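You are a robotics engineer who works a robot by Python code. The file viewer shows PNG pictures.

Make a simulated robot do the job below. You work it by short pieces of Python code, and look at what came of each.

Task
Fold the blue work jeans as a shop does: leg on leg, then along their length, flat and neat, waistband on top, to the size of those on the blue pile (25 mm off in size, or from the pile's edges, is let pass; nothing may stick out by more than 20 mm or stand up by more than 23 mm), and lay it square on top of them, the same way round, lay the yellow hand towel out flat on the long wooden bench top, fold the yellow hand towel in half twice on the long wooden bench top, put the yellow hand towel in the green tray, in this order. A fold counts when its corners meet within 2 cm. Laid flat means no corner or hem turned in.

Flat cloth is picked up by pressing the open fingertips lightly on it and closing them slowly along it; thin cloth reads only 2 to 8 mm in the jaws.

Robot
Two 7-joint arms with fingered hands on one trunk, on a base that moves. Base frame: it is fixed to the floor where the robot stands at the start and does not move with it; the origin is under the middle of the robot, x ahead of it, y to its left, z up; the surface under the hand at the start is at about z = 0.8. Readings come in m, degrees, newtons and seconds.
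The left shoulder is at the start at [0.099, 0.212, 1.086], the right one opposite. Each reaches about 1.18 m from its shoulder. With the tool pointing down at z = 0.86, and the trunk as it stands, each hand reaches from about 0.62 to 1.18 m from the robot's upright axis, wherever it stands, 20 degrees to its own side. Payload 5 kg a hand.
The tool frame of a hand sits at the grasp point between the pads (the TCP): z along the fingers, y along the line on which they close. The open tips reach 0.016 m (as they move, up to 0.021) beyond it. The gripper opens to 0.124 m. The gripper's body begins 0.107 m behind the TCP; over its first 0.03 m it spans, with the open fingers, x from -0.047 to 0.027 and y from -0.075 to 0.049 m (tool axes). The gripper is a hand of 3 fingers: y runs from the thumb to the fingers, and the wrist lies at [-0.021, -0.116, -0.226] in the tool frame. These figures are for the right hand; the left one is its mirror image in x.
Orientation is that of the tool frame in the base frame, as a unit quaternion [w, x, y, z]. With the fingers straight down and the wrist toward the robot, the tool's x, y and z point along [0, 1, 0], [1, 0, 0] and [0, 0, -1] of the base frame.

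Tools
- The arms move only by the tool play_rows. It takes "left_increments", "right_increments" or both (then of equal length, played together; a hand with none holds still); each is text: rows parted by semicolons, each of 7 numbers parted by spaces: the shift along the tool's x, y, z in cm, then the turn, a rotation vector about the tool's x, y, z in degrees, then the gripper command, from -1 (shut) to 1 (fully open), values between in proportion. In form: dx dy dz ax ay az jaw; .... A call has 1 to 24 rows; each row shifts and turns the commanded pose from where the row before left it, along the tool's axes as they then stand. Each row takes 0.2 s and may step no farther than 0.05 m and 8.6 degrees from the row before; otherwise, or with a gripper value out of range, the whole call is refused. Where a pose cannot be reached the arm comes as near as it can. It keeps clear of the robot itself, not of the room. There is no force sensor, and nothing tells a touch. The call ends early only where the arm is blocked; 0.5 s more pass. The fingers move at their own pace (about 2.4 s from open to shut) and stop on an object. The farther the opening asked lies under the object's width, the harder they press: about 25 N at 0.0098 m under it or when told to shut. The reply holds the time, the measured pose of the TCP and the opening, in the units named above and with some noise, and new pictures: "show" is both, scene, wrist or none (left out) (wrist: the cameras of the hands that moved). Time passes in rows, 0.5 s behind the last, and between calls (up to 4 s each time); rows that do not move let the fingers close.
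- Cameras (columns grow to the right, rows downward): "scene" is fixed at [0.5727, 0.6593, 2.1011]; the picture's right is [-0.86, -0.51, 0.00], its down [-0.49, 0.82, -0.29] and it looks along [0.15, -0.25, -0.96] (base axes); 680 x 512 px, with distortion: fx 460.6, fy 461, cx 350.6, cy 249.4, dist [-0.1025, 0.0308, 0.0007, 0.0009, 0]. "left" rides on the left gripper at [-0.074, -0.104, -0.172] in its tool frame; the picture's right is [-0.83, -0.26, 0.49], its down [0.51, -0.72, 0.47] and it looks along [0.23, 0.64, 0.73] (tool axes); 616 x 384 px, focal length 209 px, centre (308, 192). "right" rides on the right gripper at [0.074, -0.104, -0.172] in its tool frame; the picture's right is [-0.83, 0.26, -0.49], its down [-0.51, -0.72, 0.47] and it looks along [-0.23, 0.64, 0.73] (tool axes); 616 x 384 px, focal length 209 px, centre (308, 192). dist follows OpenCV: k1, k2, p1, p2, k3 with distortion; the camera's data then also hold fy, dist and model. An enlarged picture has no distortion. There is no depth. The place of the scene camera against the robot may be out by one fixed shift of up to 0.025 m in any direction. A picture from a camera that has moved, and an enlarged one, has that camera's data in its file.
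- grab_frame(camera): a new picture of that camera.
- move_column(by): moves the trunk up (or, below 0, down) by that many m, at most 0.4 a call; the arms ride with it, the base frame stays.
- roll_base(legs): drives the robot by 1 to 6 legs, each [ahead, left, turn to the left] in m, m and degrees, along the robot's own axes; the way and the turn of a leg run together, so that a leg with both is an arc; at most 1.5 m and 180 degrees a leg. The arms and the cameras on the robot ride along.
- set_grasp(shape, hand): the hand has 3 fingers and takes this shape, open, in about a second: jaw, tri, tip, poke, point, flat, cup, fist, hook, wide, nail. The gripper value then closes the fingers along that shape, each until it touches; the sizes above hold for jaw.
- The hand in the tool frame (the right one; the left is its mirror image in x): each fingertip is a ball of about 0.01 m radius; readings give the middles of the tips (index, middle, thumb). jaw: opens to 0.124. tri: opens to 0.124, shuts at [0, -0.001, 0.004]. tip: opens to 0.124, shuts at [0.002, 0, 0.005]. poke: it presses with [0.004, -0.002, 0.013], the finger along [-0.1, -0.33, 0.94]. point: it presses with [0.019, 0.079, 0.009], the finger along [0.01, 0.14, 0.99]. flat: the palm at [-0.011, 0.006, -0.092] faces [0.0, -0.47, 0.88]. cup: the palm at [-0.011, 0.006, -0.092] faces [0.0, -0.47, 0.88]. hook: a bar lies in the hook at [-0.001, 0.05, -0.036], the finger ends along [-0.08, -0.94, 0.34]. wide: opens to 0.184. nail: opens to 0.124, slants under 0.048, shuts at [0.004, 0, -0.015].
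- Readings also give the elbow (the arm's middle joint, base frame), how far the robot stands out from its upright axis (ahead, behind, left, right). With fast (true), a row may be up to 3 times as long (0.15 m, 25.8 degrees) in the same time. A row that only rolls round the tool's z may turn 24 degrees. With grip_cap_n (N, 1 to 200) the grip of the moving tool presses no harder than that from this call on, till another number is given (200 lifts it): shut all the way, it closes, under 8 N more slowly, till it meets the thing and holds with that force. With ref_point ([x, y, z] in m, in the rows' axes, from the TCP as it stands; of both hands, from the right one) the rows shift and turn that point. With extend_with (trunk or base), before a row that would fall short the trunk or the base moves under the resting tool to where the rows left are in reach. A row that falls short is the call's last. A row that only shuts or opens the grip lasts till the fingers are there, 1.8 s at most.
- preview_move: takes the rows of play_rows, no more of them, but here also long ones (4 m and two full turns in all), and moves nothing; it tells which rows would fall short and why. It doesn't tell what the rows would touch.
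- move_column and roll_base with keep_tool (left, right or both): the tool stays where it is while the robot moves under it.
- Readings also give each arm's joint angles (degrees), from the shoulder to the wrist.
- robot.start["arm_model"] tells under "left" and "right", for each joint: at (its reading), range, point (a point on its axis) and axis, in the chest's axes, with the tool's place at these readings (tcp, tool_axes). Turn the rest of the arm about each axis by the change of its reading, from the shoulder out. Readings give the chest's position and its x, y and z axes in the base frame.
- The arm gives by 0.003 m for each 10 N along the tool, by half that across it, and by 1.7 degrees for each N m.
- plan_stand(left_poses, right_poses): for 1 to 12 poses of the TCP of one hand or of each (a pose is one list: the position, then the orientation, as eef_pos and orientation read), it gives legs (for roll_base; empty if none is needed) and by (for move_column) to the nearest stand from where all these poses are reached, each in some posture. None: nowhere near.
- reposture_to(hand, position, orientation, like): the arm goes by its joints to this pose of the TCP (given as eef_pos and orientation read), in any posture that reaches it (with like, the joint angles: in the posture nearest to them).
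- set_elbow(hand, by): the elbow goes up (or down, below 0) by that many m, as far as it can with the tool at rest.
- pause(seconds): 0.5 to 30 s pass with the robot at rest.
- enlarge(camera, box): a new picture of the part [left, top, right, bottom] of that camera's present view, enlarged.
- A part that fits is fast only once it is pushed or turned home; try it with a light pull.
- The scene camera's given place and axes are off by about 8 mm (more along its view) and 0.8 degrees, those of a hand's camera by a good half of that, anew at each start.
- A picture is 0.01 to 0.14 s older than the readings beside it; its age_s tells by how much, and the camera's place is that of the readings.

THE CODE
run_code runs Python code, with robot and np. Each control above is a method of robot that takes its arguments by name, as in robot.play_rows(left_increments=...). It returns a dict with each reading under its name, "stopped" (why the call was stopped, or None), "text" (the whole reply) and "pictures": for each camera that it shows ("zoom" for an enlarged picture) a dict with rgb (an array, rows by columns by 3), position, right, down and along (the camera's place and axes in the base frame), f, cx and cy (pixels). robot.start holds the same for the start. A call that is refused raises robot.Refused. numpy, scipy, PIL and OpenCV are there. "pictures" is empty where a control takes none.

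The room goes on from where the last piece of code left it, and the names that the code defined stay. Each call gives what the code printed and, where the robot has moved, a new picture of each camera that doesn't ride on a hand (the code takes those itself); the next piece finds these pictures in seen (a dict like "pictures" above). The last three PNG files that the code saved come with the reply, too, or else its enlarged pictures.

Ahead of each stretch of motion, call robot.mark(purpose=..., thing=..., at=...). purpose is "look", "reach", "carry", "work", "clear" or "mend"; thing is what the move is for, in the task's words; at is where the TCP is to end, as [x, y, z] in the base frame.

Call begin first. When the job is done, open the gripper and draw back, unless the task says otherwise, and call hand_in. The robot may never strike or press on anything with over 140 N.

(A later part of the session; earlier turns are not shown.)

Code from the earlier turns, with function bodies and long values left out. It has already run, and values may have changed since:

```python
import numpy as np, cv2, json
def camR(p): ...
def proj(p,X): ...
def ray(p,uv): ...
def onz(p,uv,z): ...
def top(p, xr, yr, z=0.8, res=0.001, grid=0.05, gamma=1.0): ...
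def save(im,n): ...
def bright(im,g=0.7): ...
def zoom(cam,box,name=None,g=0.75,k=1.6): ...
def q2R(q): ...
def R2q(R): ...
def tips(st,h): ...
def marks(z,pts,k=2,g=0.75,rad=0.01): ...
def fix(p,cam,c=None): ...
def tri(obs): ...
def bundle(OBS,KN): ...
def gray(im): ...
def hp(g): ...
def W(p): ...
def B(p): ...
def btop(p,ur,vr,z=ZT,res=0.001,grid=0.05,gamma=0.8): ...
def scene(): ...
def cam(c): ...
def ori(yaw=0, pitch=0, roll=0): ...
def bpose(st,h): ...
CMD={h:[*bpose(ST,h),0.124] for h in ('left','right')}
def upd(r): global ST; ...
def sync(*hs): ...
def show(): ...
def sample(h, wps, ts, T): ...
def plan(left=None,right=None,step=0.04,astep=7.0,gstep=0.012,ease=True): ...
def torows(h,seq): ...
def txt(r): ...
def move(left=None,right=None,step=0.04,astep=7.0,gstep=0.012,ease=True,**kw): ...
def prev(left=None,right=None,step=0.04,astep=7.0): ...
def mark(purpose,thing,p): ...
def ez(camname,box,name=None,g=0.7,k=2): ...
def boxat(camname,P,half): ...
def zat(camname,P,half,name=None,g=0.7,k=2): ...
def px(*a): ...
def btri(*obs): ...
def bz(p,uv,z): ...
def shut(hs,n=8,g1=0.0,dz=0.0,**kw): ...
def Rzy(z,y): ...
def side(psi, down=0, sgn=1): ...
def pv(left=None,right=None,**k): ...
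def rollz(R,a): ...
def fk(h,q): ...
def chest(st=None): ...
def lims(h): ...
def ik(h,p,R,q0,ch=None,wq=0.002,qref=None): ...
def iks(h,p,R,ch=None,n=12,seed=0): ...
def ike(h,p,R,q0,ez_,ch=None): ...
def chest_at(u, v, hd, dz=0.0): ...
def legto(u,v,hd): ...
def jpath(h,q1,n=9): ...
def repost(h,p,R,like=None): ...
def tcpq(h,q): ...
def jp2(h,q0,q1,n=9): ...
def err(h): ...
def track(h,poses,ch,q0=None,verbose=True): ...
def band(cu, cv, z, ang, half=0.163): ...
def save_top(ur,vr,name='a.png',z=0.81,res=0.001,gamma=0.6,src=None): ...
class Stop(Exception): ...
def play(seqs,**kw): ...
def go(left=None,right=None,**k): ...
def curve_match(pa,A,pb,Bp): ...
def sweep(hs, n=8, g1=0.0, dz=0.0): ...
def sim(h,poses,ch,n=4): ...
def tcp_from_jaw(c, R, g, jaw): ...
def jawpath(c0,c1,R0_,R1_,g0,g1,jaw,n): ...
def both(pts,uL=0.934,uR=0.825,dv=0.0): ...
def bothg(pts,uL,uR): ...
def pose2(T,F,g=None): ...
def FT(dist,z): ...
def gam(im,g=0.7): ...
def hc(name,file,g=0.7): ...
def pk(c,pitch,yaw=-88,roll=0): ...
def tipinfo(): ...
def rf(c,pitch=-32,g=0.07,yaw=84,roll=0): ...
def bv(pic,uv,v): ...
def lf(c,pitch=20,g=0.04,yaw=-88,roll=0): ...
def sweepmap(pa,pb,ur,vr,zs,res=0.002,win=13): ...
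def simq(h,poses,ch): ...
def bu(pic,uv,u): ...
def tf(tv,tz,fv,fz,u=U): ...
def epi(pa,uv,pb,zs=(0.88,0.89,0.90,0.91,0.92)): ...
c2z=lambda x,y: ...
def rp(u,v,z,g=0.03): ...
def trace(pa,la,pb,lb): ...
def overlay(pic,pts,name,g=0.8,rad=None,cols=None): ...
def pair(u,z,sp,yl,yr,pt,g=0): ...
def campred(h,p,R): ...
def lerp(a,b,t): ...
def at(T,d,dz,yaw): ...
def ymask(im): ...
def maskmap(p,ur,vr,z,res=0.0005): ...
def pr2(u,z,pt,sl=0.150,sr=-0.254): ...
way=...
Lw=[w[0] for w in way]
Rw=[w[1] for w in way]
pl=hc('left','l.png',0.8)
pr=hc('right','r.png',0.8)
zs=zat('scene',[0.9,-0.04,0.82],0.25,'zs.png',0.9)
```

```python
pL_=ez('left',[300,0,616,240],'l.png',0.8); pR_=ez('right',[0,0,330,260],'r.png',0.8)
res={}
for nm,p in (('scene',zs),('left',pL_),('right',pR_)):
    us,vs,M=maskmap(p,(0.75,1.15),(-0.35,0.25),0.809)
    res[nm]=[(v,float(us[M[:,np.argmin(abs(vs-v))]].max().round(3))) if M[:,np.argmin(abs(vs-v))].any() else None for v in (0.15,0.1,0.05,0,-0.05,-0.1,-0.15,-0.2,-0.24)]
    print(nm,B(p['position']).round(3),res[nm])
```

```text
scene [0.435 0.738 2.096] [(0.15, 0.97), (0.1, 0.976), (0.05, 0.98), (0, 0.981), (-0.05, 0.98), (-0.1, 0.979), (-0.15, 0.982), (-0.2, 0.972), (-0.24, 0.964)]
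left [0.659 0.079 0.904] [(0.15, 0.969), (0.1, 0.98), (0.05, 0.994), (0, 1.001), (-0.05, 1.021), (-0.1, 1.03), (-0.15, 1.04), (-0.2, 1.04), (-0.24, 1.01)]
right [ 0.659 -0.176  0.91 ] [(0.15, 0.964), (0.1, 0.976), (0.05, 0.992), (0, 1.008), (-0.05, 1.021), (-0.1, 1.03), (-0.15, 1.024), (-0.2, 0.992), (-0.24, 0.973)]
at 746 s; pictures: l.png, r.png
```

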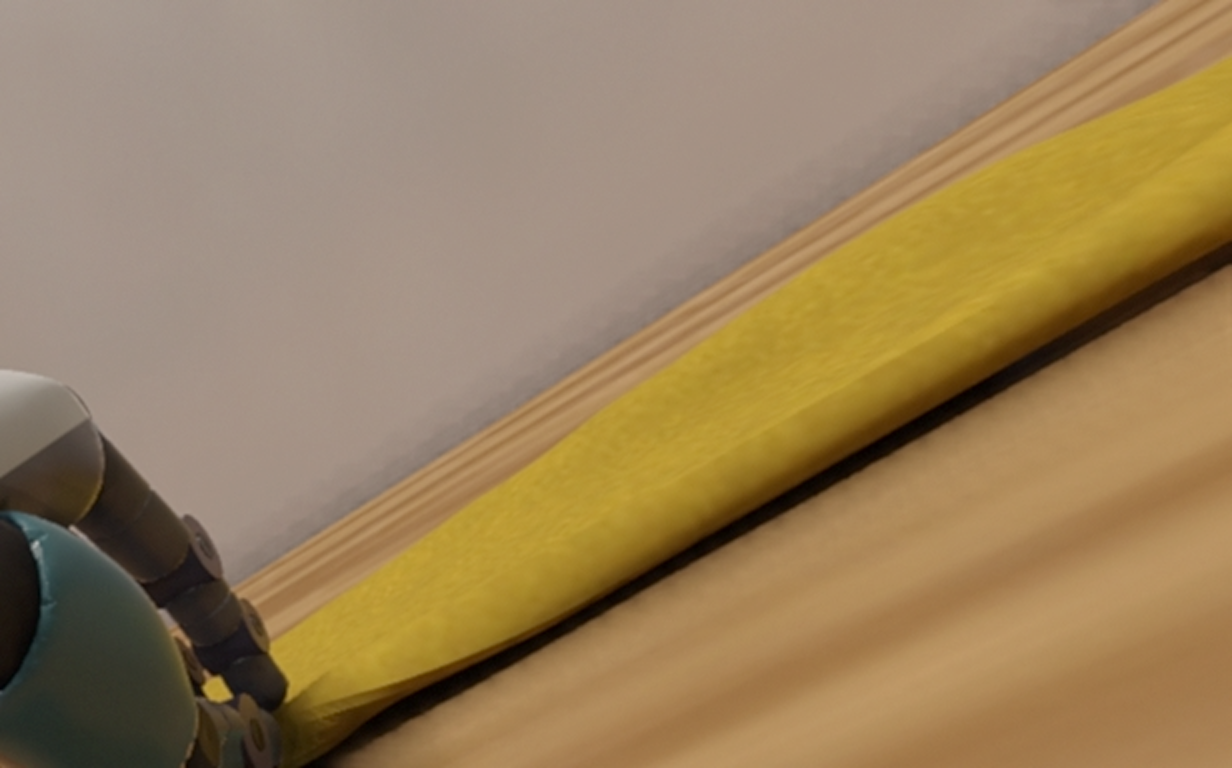

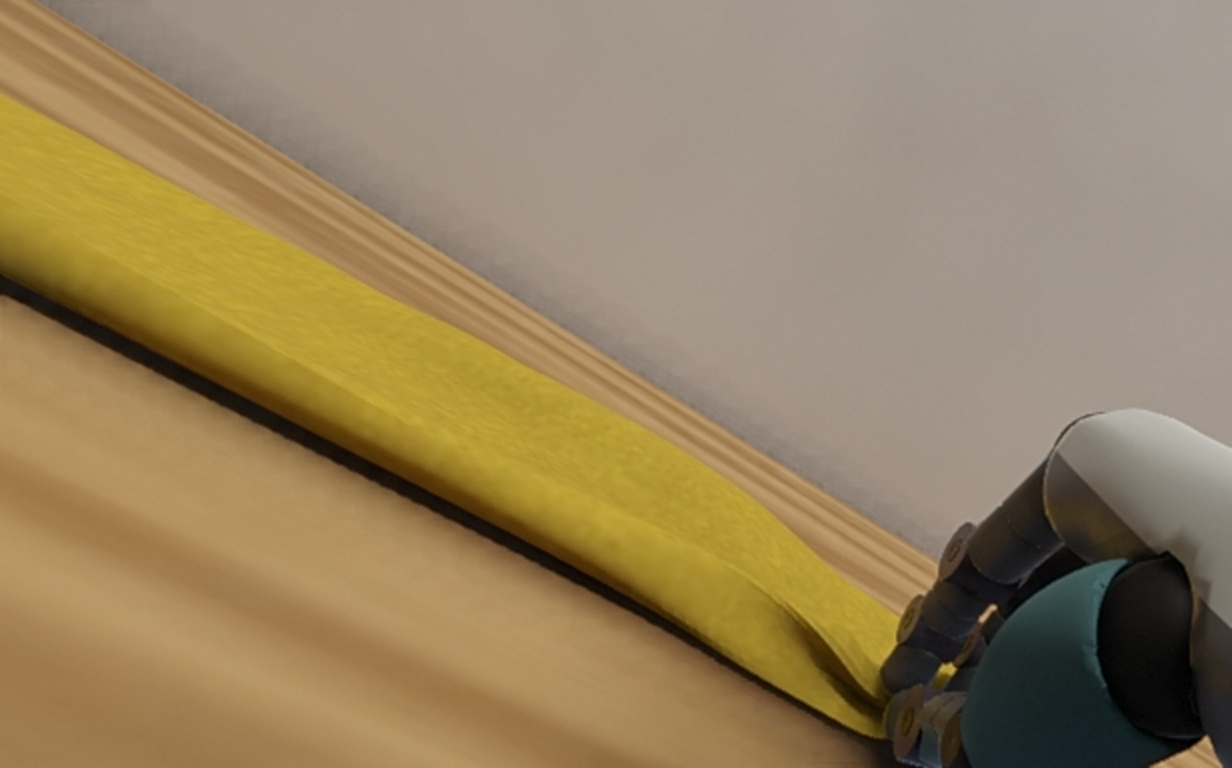

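```python
way=[pr2(0.855,0.87,30),pr2(0.895,0.94,20),pr2(0.94,0.99,10),pr2(0.935,1.025,5),pr2(0.80,1.03,0)]
Lw=[w[0] for w in way]; Rw=[w[1] for w in way]
way2=[pr2(0.785,1.01,0),pr2(0.82,0.975,-5),pr2(0.875,0.91,-12),pr2(0.925,0.858,-20),pr2(0.955,0.834,-25),pr2(0.951,0.828,-25)]
print(simq('left',[w[0][:2] for w in way+way2],chest())[0]); print(simq('right',[w[1][:2] for w in way+way2],chest())[0])
mark('mend','yellow hand towel',way2[-1][0][0])
go(left=Lw,right=Rw,step=0.025); show()
pl=hc('left','l.png',0.8); pr=hc('right','r.png',0.8)
zs=zat('scene',[0.8,-0.04,0.93],0.27,'zs.png',0.9)
```

```text
l [0.86 0.15 0.87] [ 134.   52. -130.  123.    2.  -63.  113.] e 0.000 m 16 elb [0.48 0.52 1.23] wr [0.64 0.17 1.01]
   l [0.9  0.15 0.94] [ 133.   54. -113.  117.   30.  -58.   88.] e 0.000 m 27 elb [0.47 0.53 1.23] wr [0.71 0.17 1.11]
   l [0.94 0.15 0.99] [ 131.   50. -101.  105.   52.  -60.   68.] e 0.000 m 38 elb [0.5  0.51 1.23] wr [0.79 0.17 1.19]
   l [0.94 0.15 1.02] [130.  49. -95. 102.  61. -67.  60.] e 0.000 m 39 elb [0.5  0.5  1.23] wr [0.8  0.17 1.24]
   l [0.8  0.15 1.03] [132.  58. -92. 121.  65. -76.  66.] e 0.000 m 23 elb [0.45 0.55 1.23] wr [0.68 0.17 1.26]
   l [0.78 0.15 1.01] [132.  59. -96. 123.  63. -75.  68.] e 0.000 m 20 elb [0.44 0.55 1.23] wr [0.67 0.17 1.24]
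   l [0.82 0.15 0.98] [132.  55. -99. 115.  67. -71.  65.] e 0.000 m 28 elb [0.47 0.53 1.23] wr [0.72 0.17 1.21]
   l [0.88 0.15 0.91] [ 131.   47. -107.  101.   73.  -65.   58.] e 0.000 m 38 elb [0.51 0.49 1.23] wr [0.81 0.17 1.15]
   l [0.92 0.15 0.86] [ 131.   39. -113.   85.   86.  -61.   48.] e 0.000 m 33 elb [0.56 0.44 1.23] wr [0.89 0.17 1.11]
   l [0.96 0.15 0.83] [ 130.   32. -119.   73.   97.  -60.   40.] e 0.000 m 28 elb [0.59 0.39 1.23] wr [0.95 0.17 1.09]
   l [0.95 0.15 0.83] [ 130.   32. -119.   74.   97.  -60.   40.] e 0.000 m 27 elb [0.59 0.39 1.23] wr [0.94 0.17 1.08]

   r [ 0.86 -0.25  0.87] [ 135.   53. -131.  124.    2.  -63.  113.] e 0.000 m 16 elb [ 0.49 -0.63  1.23] wr [ 0.64 -0.28  1.01]
   r [ 0.9  -0.25  0.94] [ 134.   55. -114.  118.   30.  -58.   88.] e 0.000 m 26 elb [ 0.48 -0.63  1.23] wr [ 0.71 -0.28  1.11]
   r [ 0.94 -0.25  0.99] [ 131.   51. -102.  106.   52.  -61.   68.] e 0.000 m 38 elb [ 0.5  -0.61  1.23] wr [ 0.79 -0.28  1.19]
   r [ 0.94 -0.25  1.03] [130.  50. -95. 103.  61. -67.  60.] e 0.000 m 39 elb [ 0.51 -0.61  1.23] wr [ 0.8  -0.28  1.24]
   r [ 0.8  -0.25  1.03] [132.  59. -93. 121.  65. -76.  66.] e 0.000 m 22 elb [ 0.45 -0.65  1.23] wr [ 0.68 -0.28  1.26]
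   r [ 0.78 -0.25  1.01] [133.  60. -96. 124.  63. -75.  69.] e 0.000 m 20 elb [ 0.45 -0.66  1.23] wr [ 0.67 -0.28  1.24]
   r [ 0.82 -0.25  0.98] [132.  56. -99. 116.  66. -72.  65.] e 0.000 m 28 elb [ 0.47 -0.64  1.23] wr [ 0.72 -0.28  1.21]
   r [ 0.88 -0.25  0.91] [ 131.   49. -107.  102.   73.  -66.   59.] e 0.000 m 38 elb [ 0.52 -0.6   1.23] wr [ 0.81 -0.28  1.16]
   r [ 0.92 -0.25  0.86] [ 131.   40. -113.   86.   86.  -62.   49.] e 0.000 m 33 elb [ 0.56 -0.54  1.23] wr [ 0.89 -0.28  1.11]
   r [ 0.96 -0.25  0.84] [ 131.   34. -118.   74.   96.  -61.   40.] e 0.000 m 28 elb [ 0.59 -0.5   1.23] wr [ 0.95 -0.28  1.09]
   r [ 0.95 -0.25  0.83] [ 131.   34. -119.   75.   96.  -60.   41.] e 0.000 m 27 elb [ 0.59 -0.5   1.23] wr [ 0.94 -0.28  1.08]

left p [0.8001 0.1509 1.0304] err [0.1 0.9 0.4] ang 0.1 open 0.0022 q [123.7, 57.5, -82.7, 120.4, 63.0, -80.1, 63.7] elb [0.45 0.55 1.2 ]
right p [ 0.7997 -0.2544  1.0294] err [-0.3 -0.4 -1.6] ang 0.2 open 0.0055 q [130.3, 58.8, -90.7, 121.4, 63.9, -77.4, 66.1] elb [ 0.45 -0.65  1.22]
base [ 0.0916 -0.0534] 0.7000000000000011 trunk [-0.374, 0.189] t 749.8 stopped None
at 752 s; pictures: scene, l.png, r.png, zs.png
```

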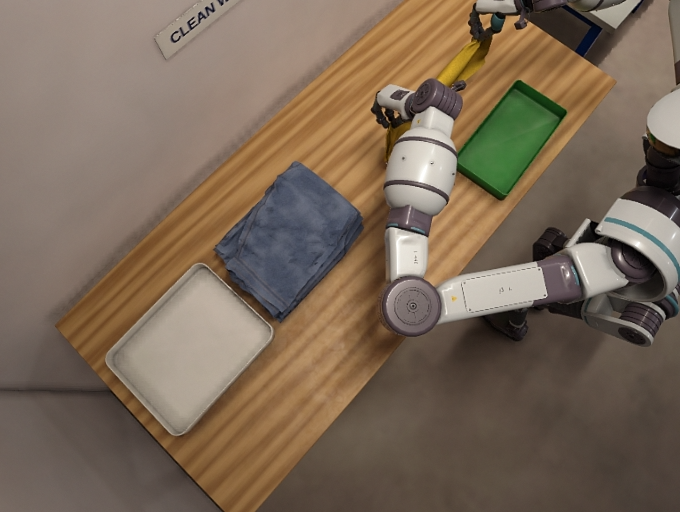

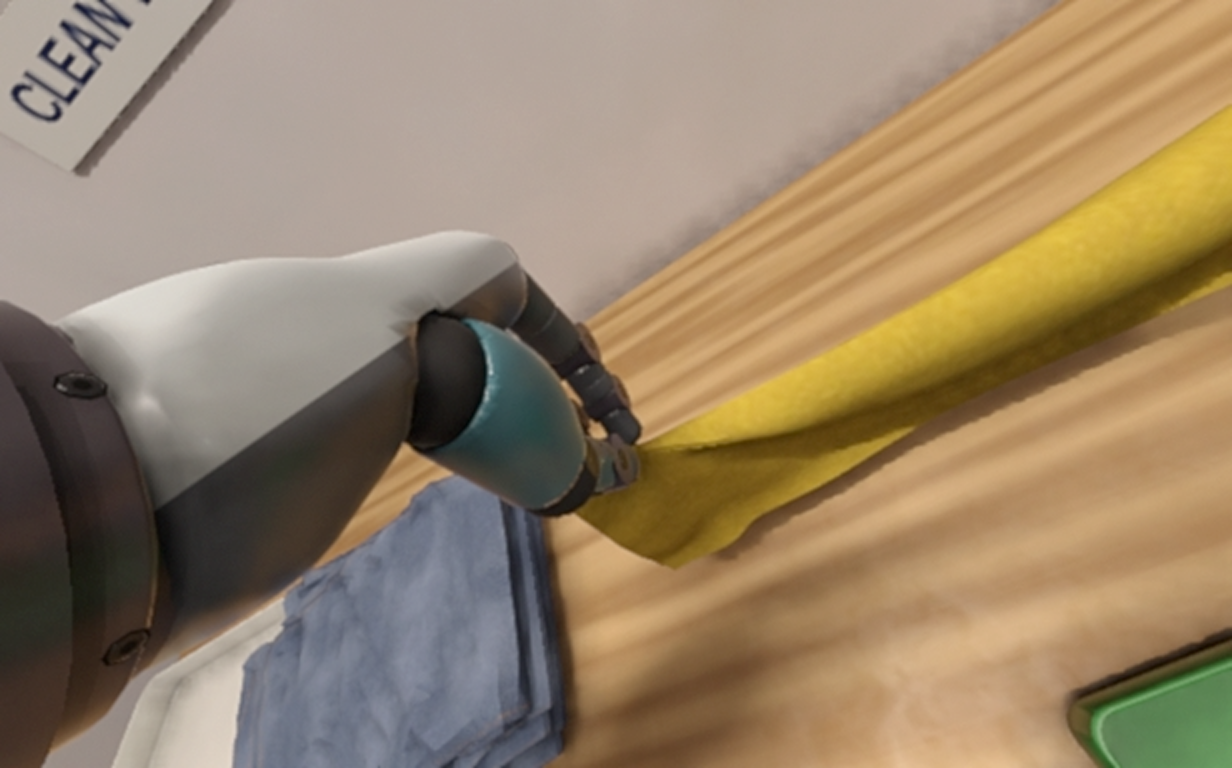

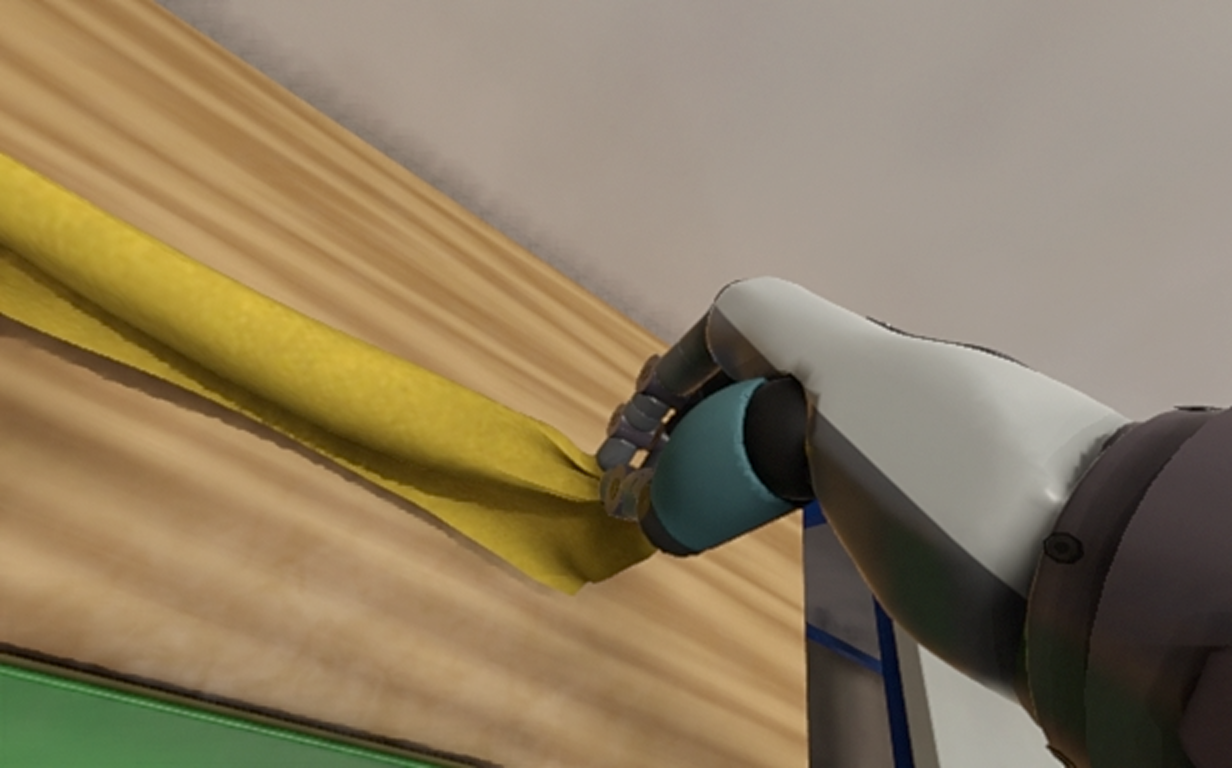

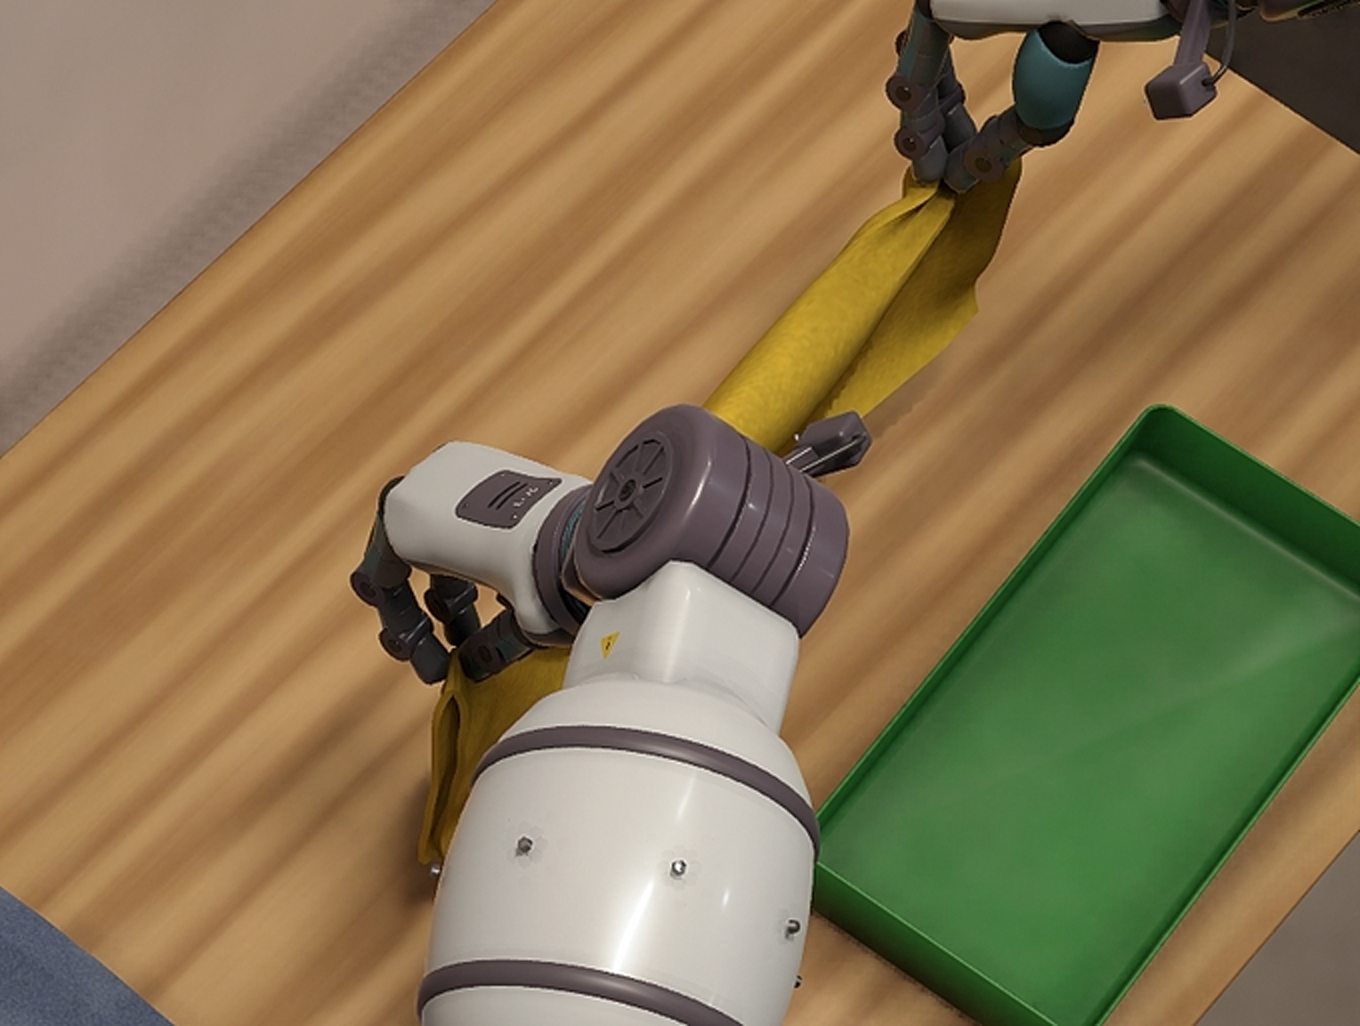

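```python
way2=[pr2(0.775,1.005,0),pr2(0.80,0.985,-3),pr2(0.86,0.945,-10),pr2(0.915,0.895,-16),pr2(0.955,0.85,-22),pr2(0.975,0.833,-26),pr2(0.971,0.828,-26)]
mark('work','yellow hand towel',way2[-1][0][0])
go(left=[w[0] for w in way2],right=[w[1] for w in way2],step=0.022); show()
pl=hc('left','l.png',0.8); pr=hc('right','r.png',0.8)
zs=zat('scene',[0.9,-0.04,0.82],0.25,'zs.png',0.9)
```

```text
left p [0.9703 0.1525 0.8264] err [-0.7  2.5 -1.6] ang 0.3 open 0.0022 q [112.5, 33.1, -87.2, 68.4, 77.3, -76.5, 35.6] elb [0.59 0.39 1.12]
right p [ 0.9722 -0.2554  0.8275] err [ 1.2 -1.4 -1.5] ang 0.2 open 0.0044 q [116.3, 34.4, -94.2, 69.1, 82.0, -73.1, 37.1] elb [ 0.59 -0.5   1.14]
base [ 0.0915 -0.0534] 0.7000000000000011 trunk [-0.374, 0.189] t 755.8 stopped None
at 756 s; pictures: scene, l.png, r.png, zs.png
```

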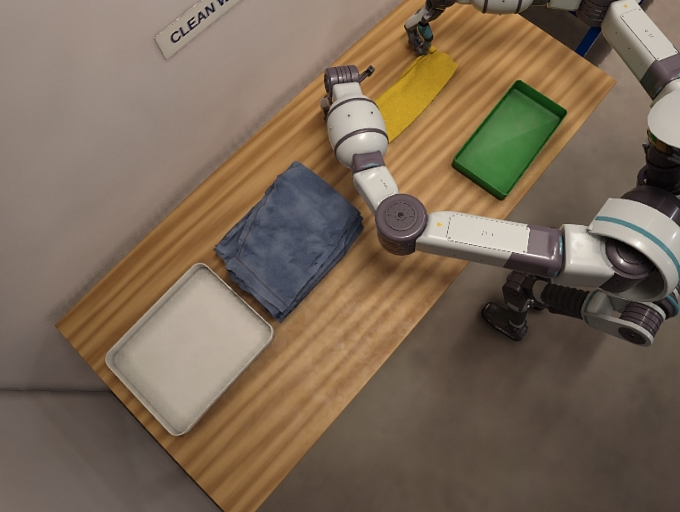

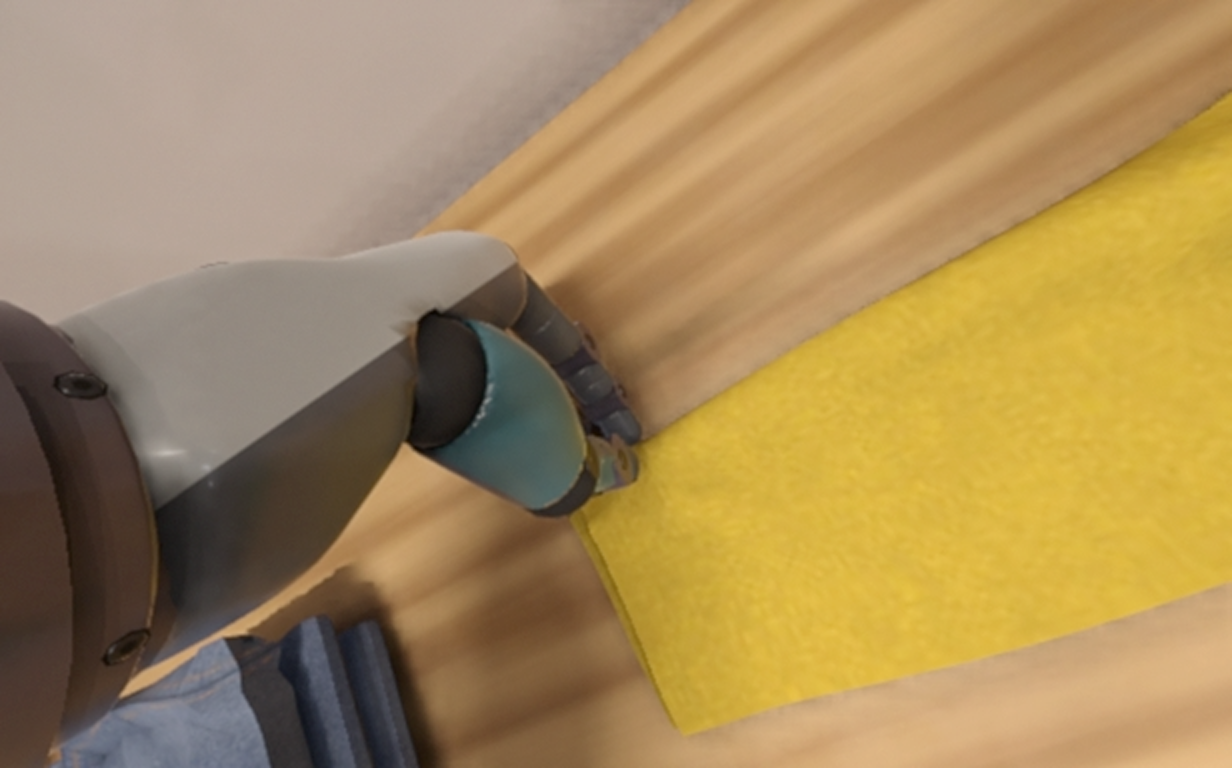

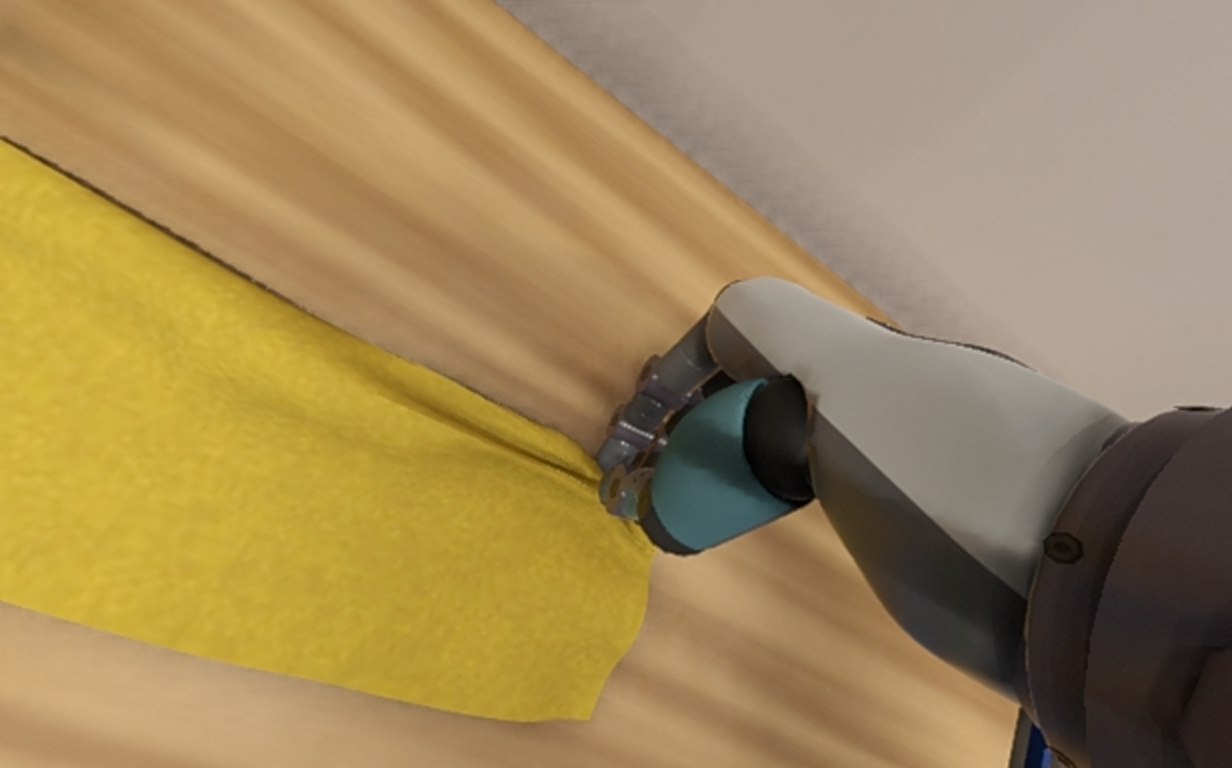

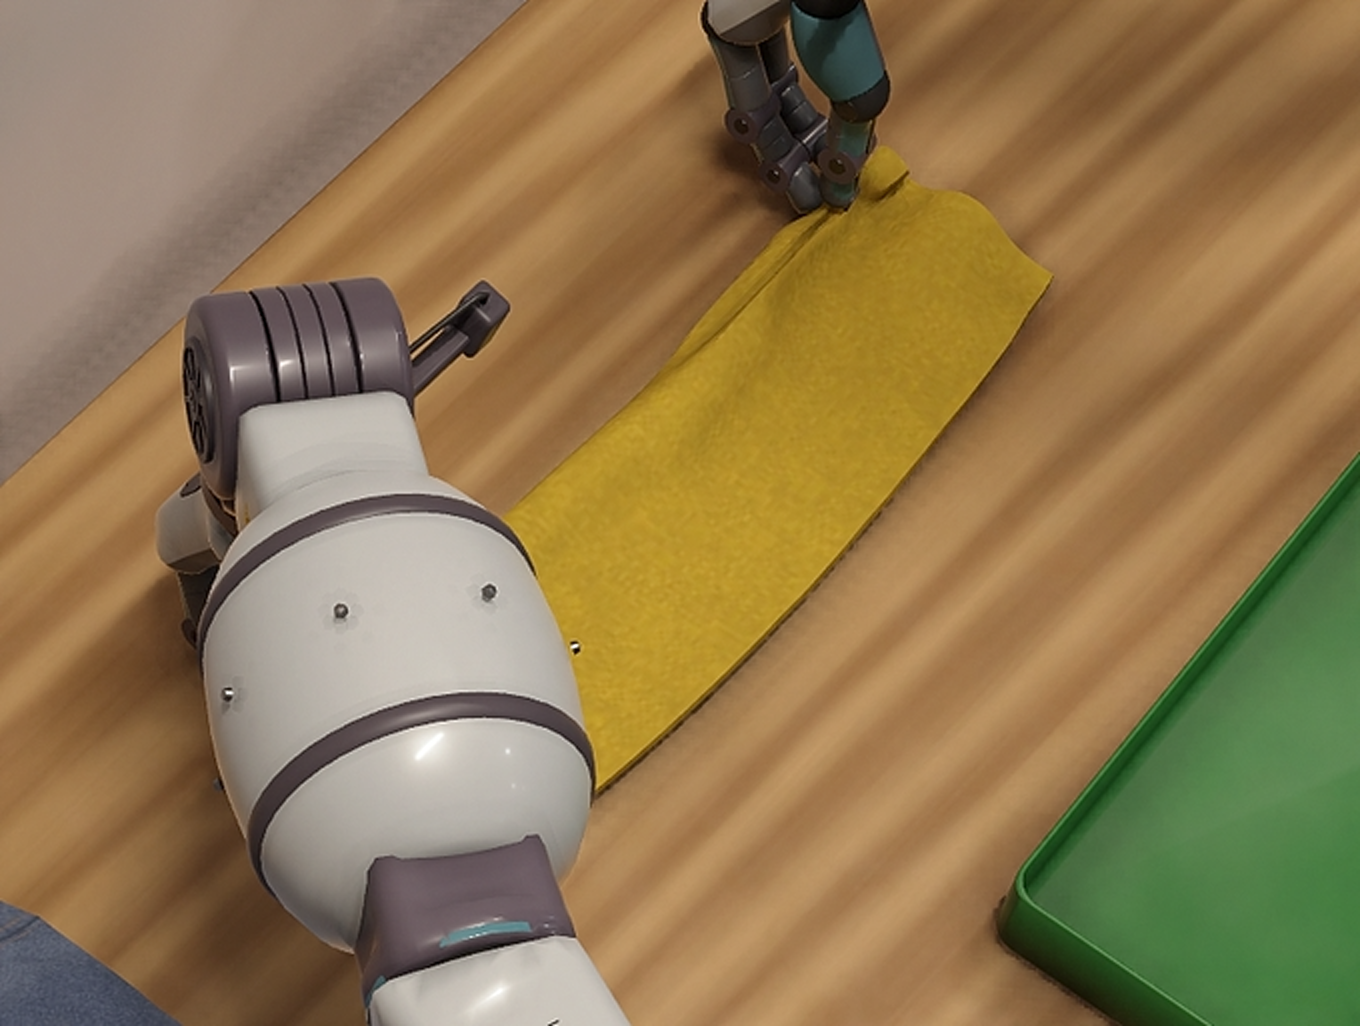

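```python
z1=zat('scene',[0.85,-0.22,0.81],0.07,'z1.png',0.7)
z2=zat('scene',[0.82,-0.03,0.81],0.07,'z2.png',0.7)
z3=zat('left',[0.87,0.17,0.81],0.06,'z3.png',0.8)
```

```text
at 756 s; pictures: z1.png, z2.png, z3.png
```

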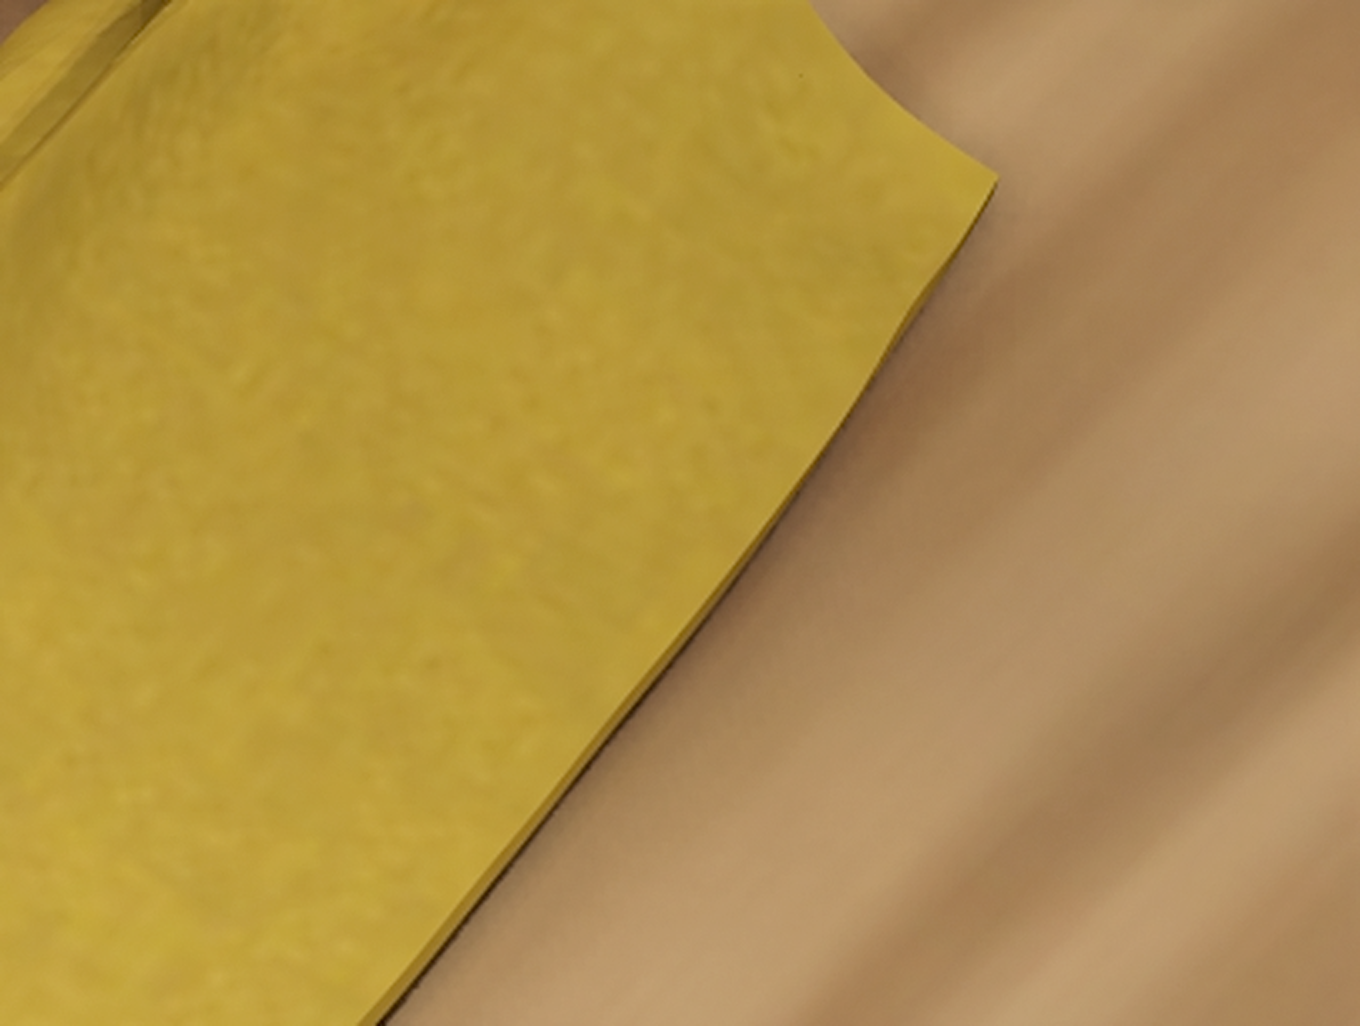

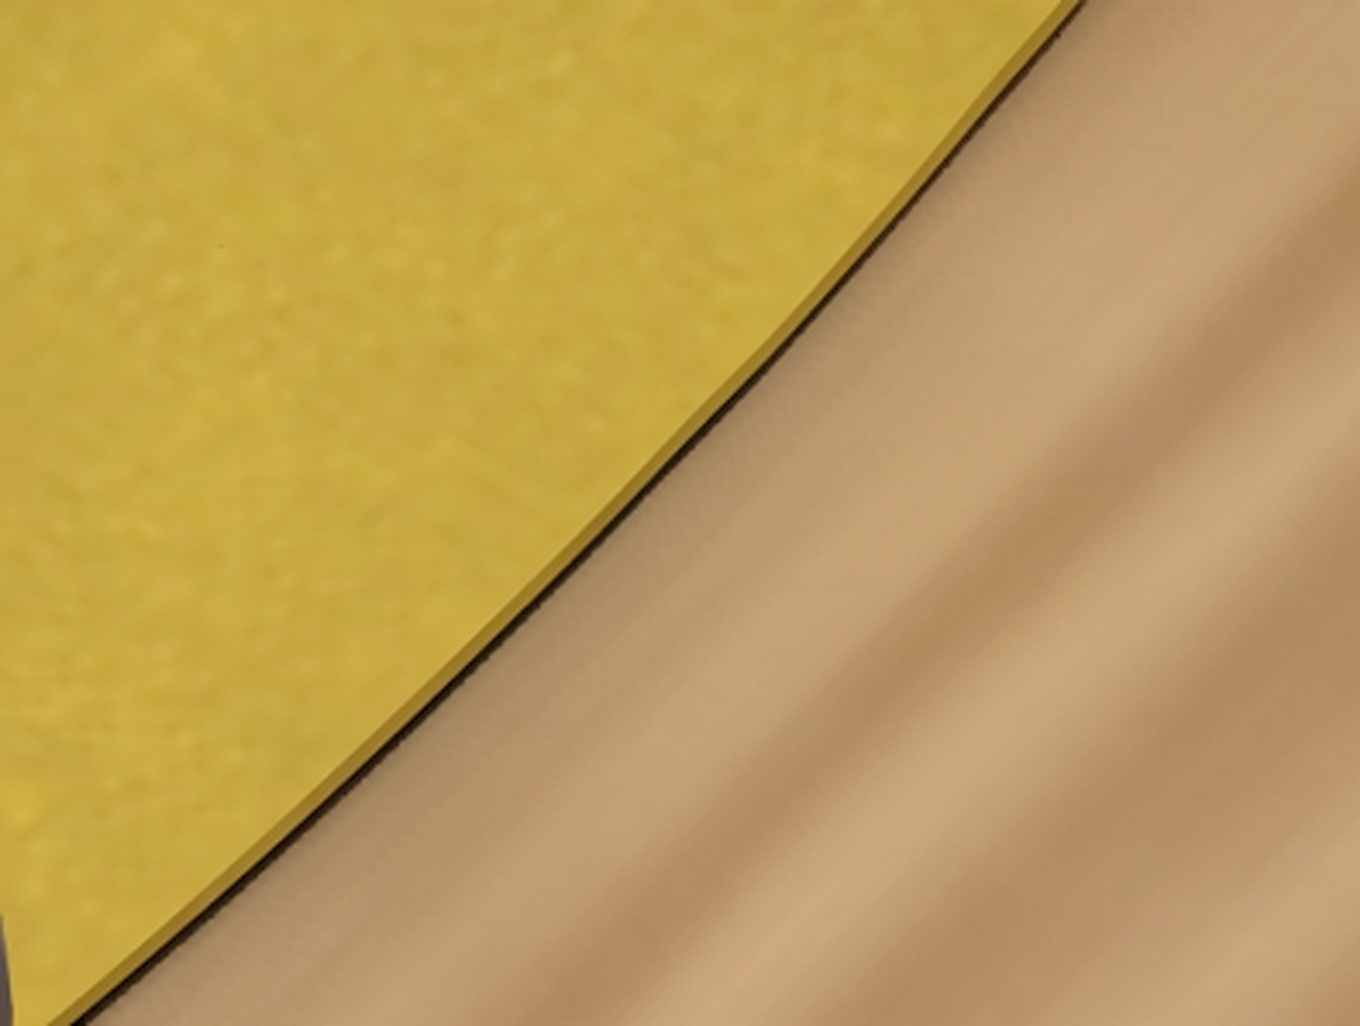

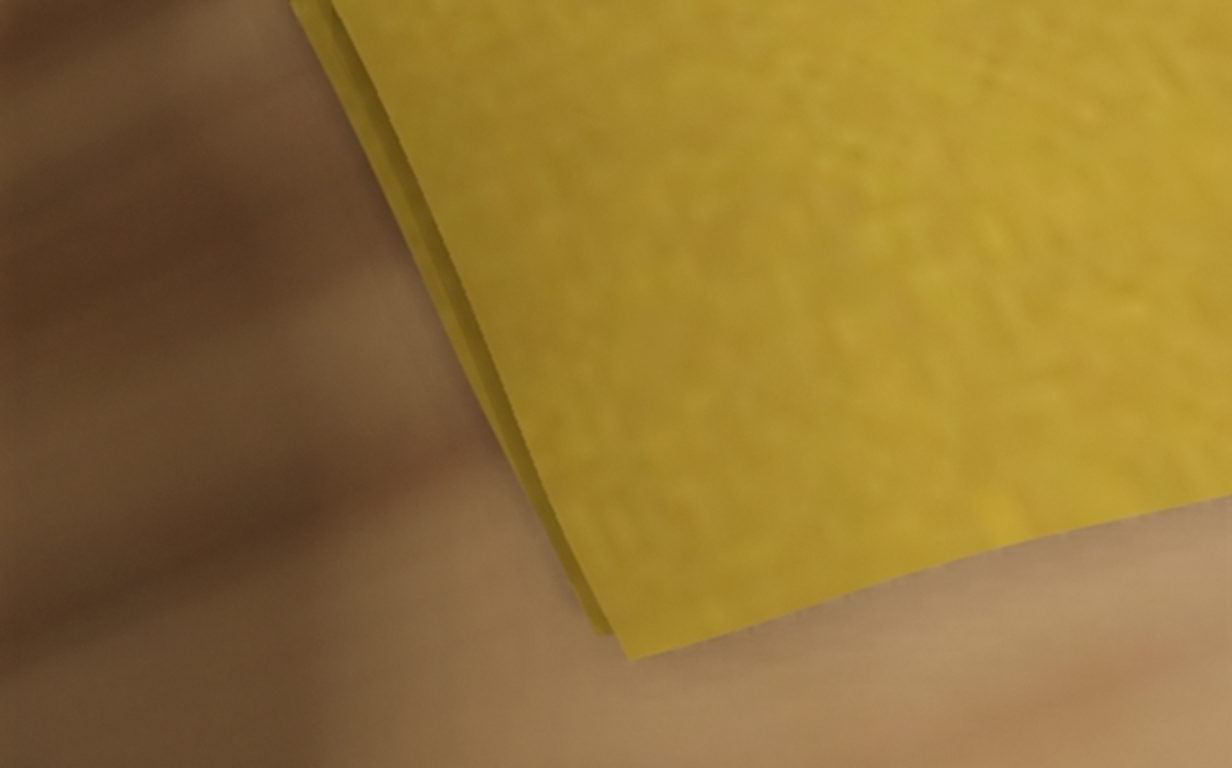

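```python
mark('clear','yellow hand towel',[0.88,-0.36,0.88])
sweep({'left':0.3,'right':0.3},n=3,g1=0.025,dz=0.001)
pL,RL,g=CMD['left']; pR,RR,g=CMD['right']
Lw=[(pL+[0.018,0,0.02],RL,0.03),(pL+[0.015,0.005,0.08],ori(-5,-15),0.04),(np.array([0.86,0.22,0.95]),ori(-35,15),0.04)]
Rw=[(pR+[0.018,0,0.02],RR,0.03),(pR+[0.0,-0.03,0.08],ori(15,-10),0.04),(np.array([0.885,-0.33,0.89]),ori(70,30),0.04)]
print(simq('right',[w[:2] for w in Rw],chest())[0])
go(left=Lw,right=Rw); show()
pl=hc('left','l.png',0.8); pr=hc('right','r.png',0.8)
zs=zat('scene',[0.9,-0.04,0.82],0.25,'zs.png',0.9)
```

```text
r [ 0.99 -0.25  0.85] [ 130.   30. -118.   66.  101.  -63.   35.] e 0.000 m 28 elb [ 0.6  -0.47  1.23] wr [ 0.98 -0.28  1.11]
   r [ 0.97 -0.28  0.91] [ 131.   44. -108.   84.   85.  -55.   29.] e 0.000 m 38 elb [ 0.54 -0.57  1.23] wr [ 0.9  -0.32  1.15]
   r [ 0.88 -0.33  0.89] [ 82.  58. -51.  85. 130. -55. -70.] e 0.001 m 34 elb [ 0.41 -0.65  1.02] wr [ 0.83 -0.54  1.03]

left p [0.8597 0.2226 0.9492] err [-0.3  2.6 -0.8] ang 0.2 open 0.0398 q [108.8, 68.4, -79.8, 109.2, 79.2, -38.4, 7.7] elb [0.37 0.59 1.14]
right p [ 0.8856 -0.3305  0.8871] err [ 0.6 -0.5 -2.9] ang 0.3 open 0.0397 q [89.2, 61.1, -62.6, 85.0, 137.7, -51.1, -74.3] elb [ 0.41 -0.66  1.05]
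base [ 0.0917 -0.0535] 0.7000000000000011 trunk [-0.374, 0.189] t 760.8 stopped None
at 761 s; pictures: scene, l.png, r.png, zs.png
```

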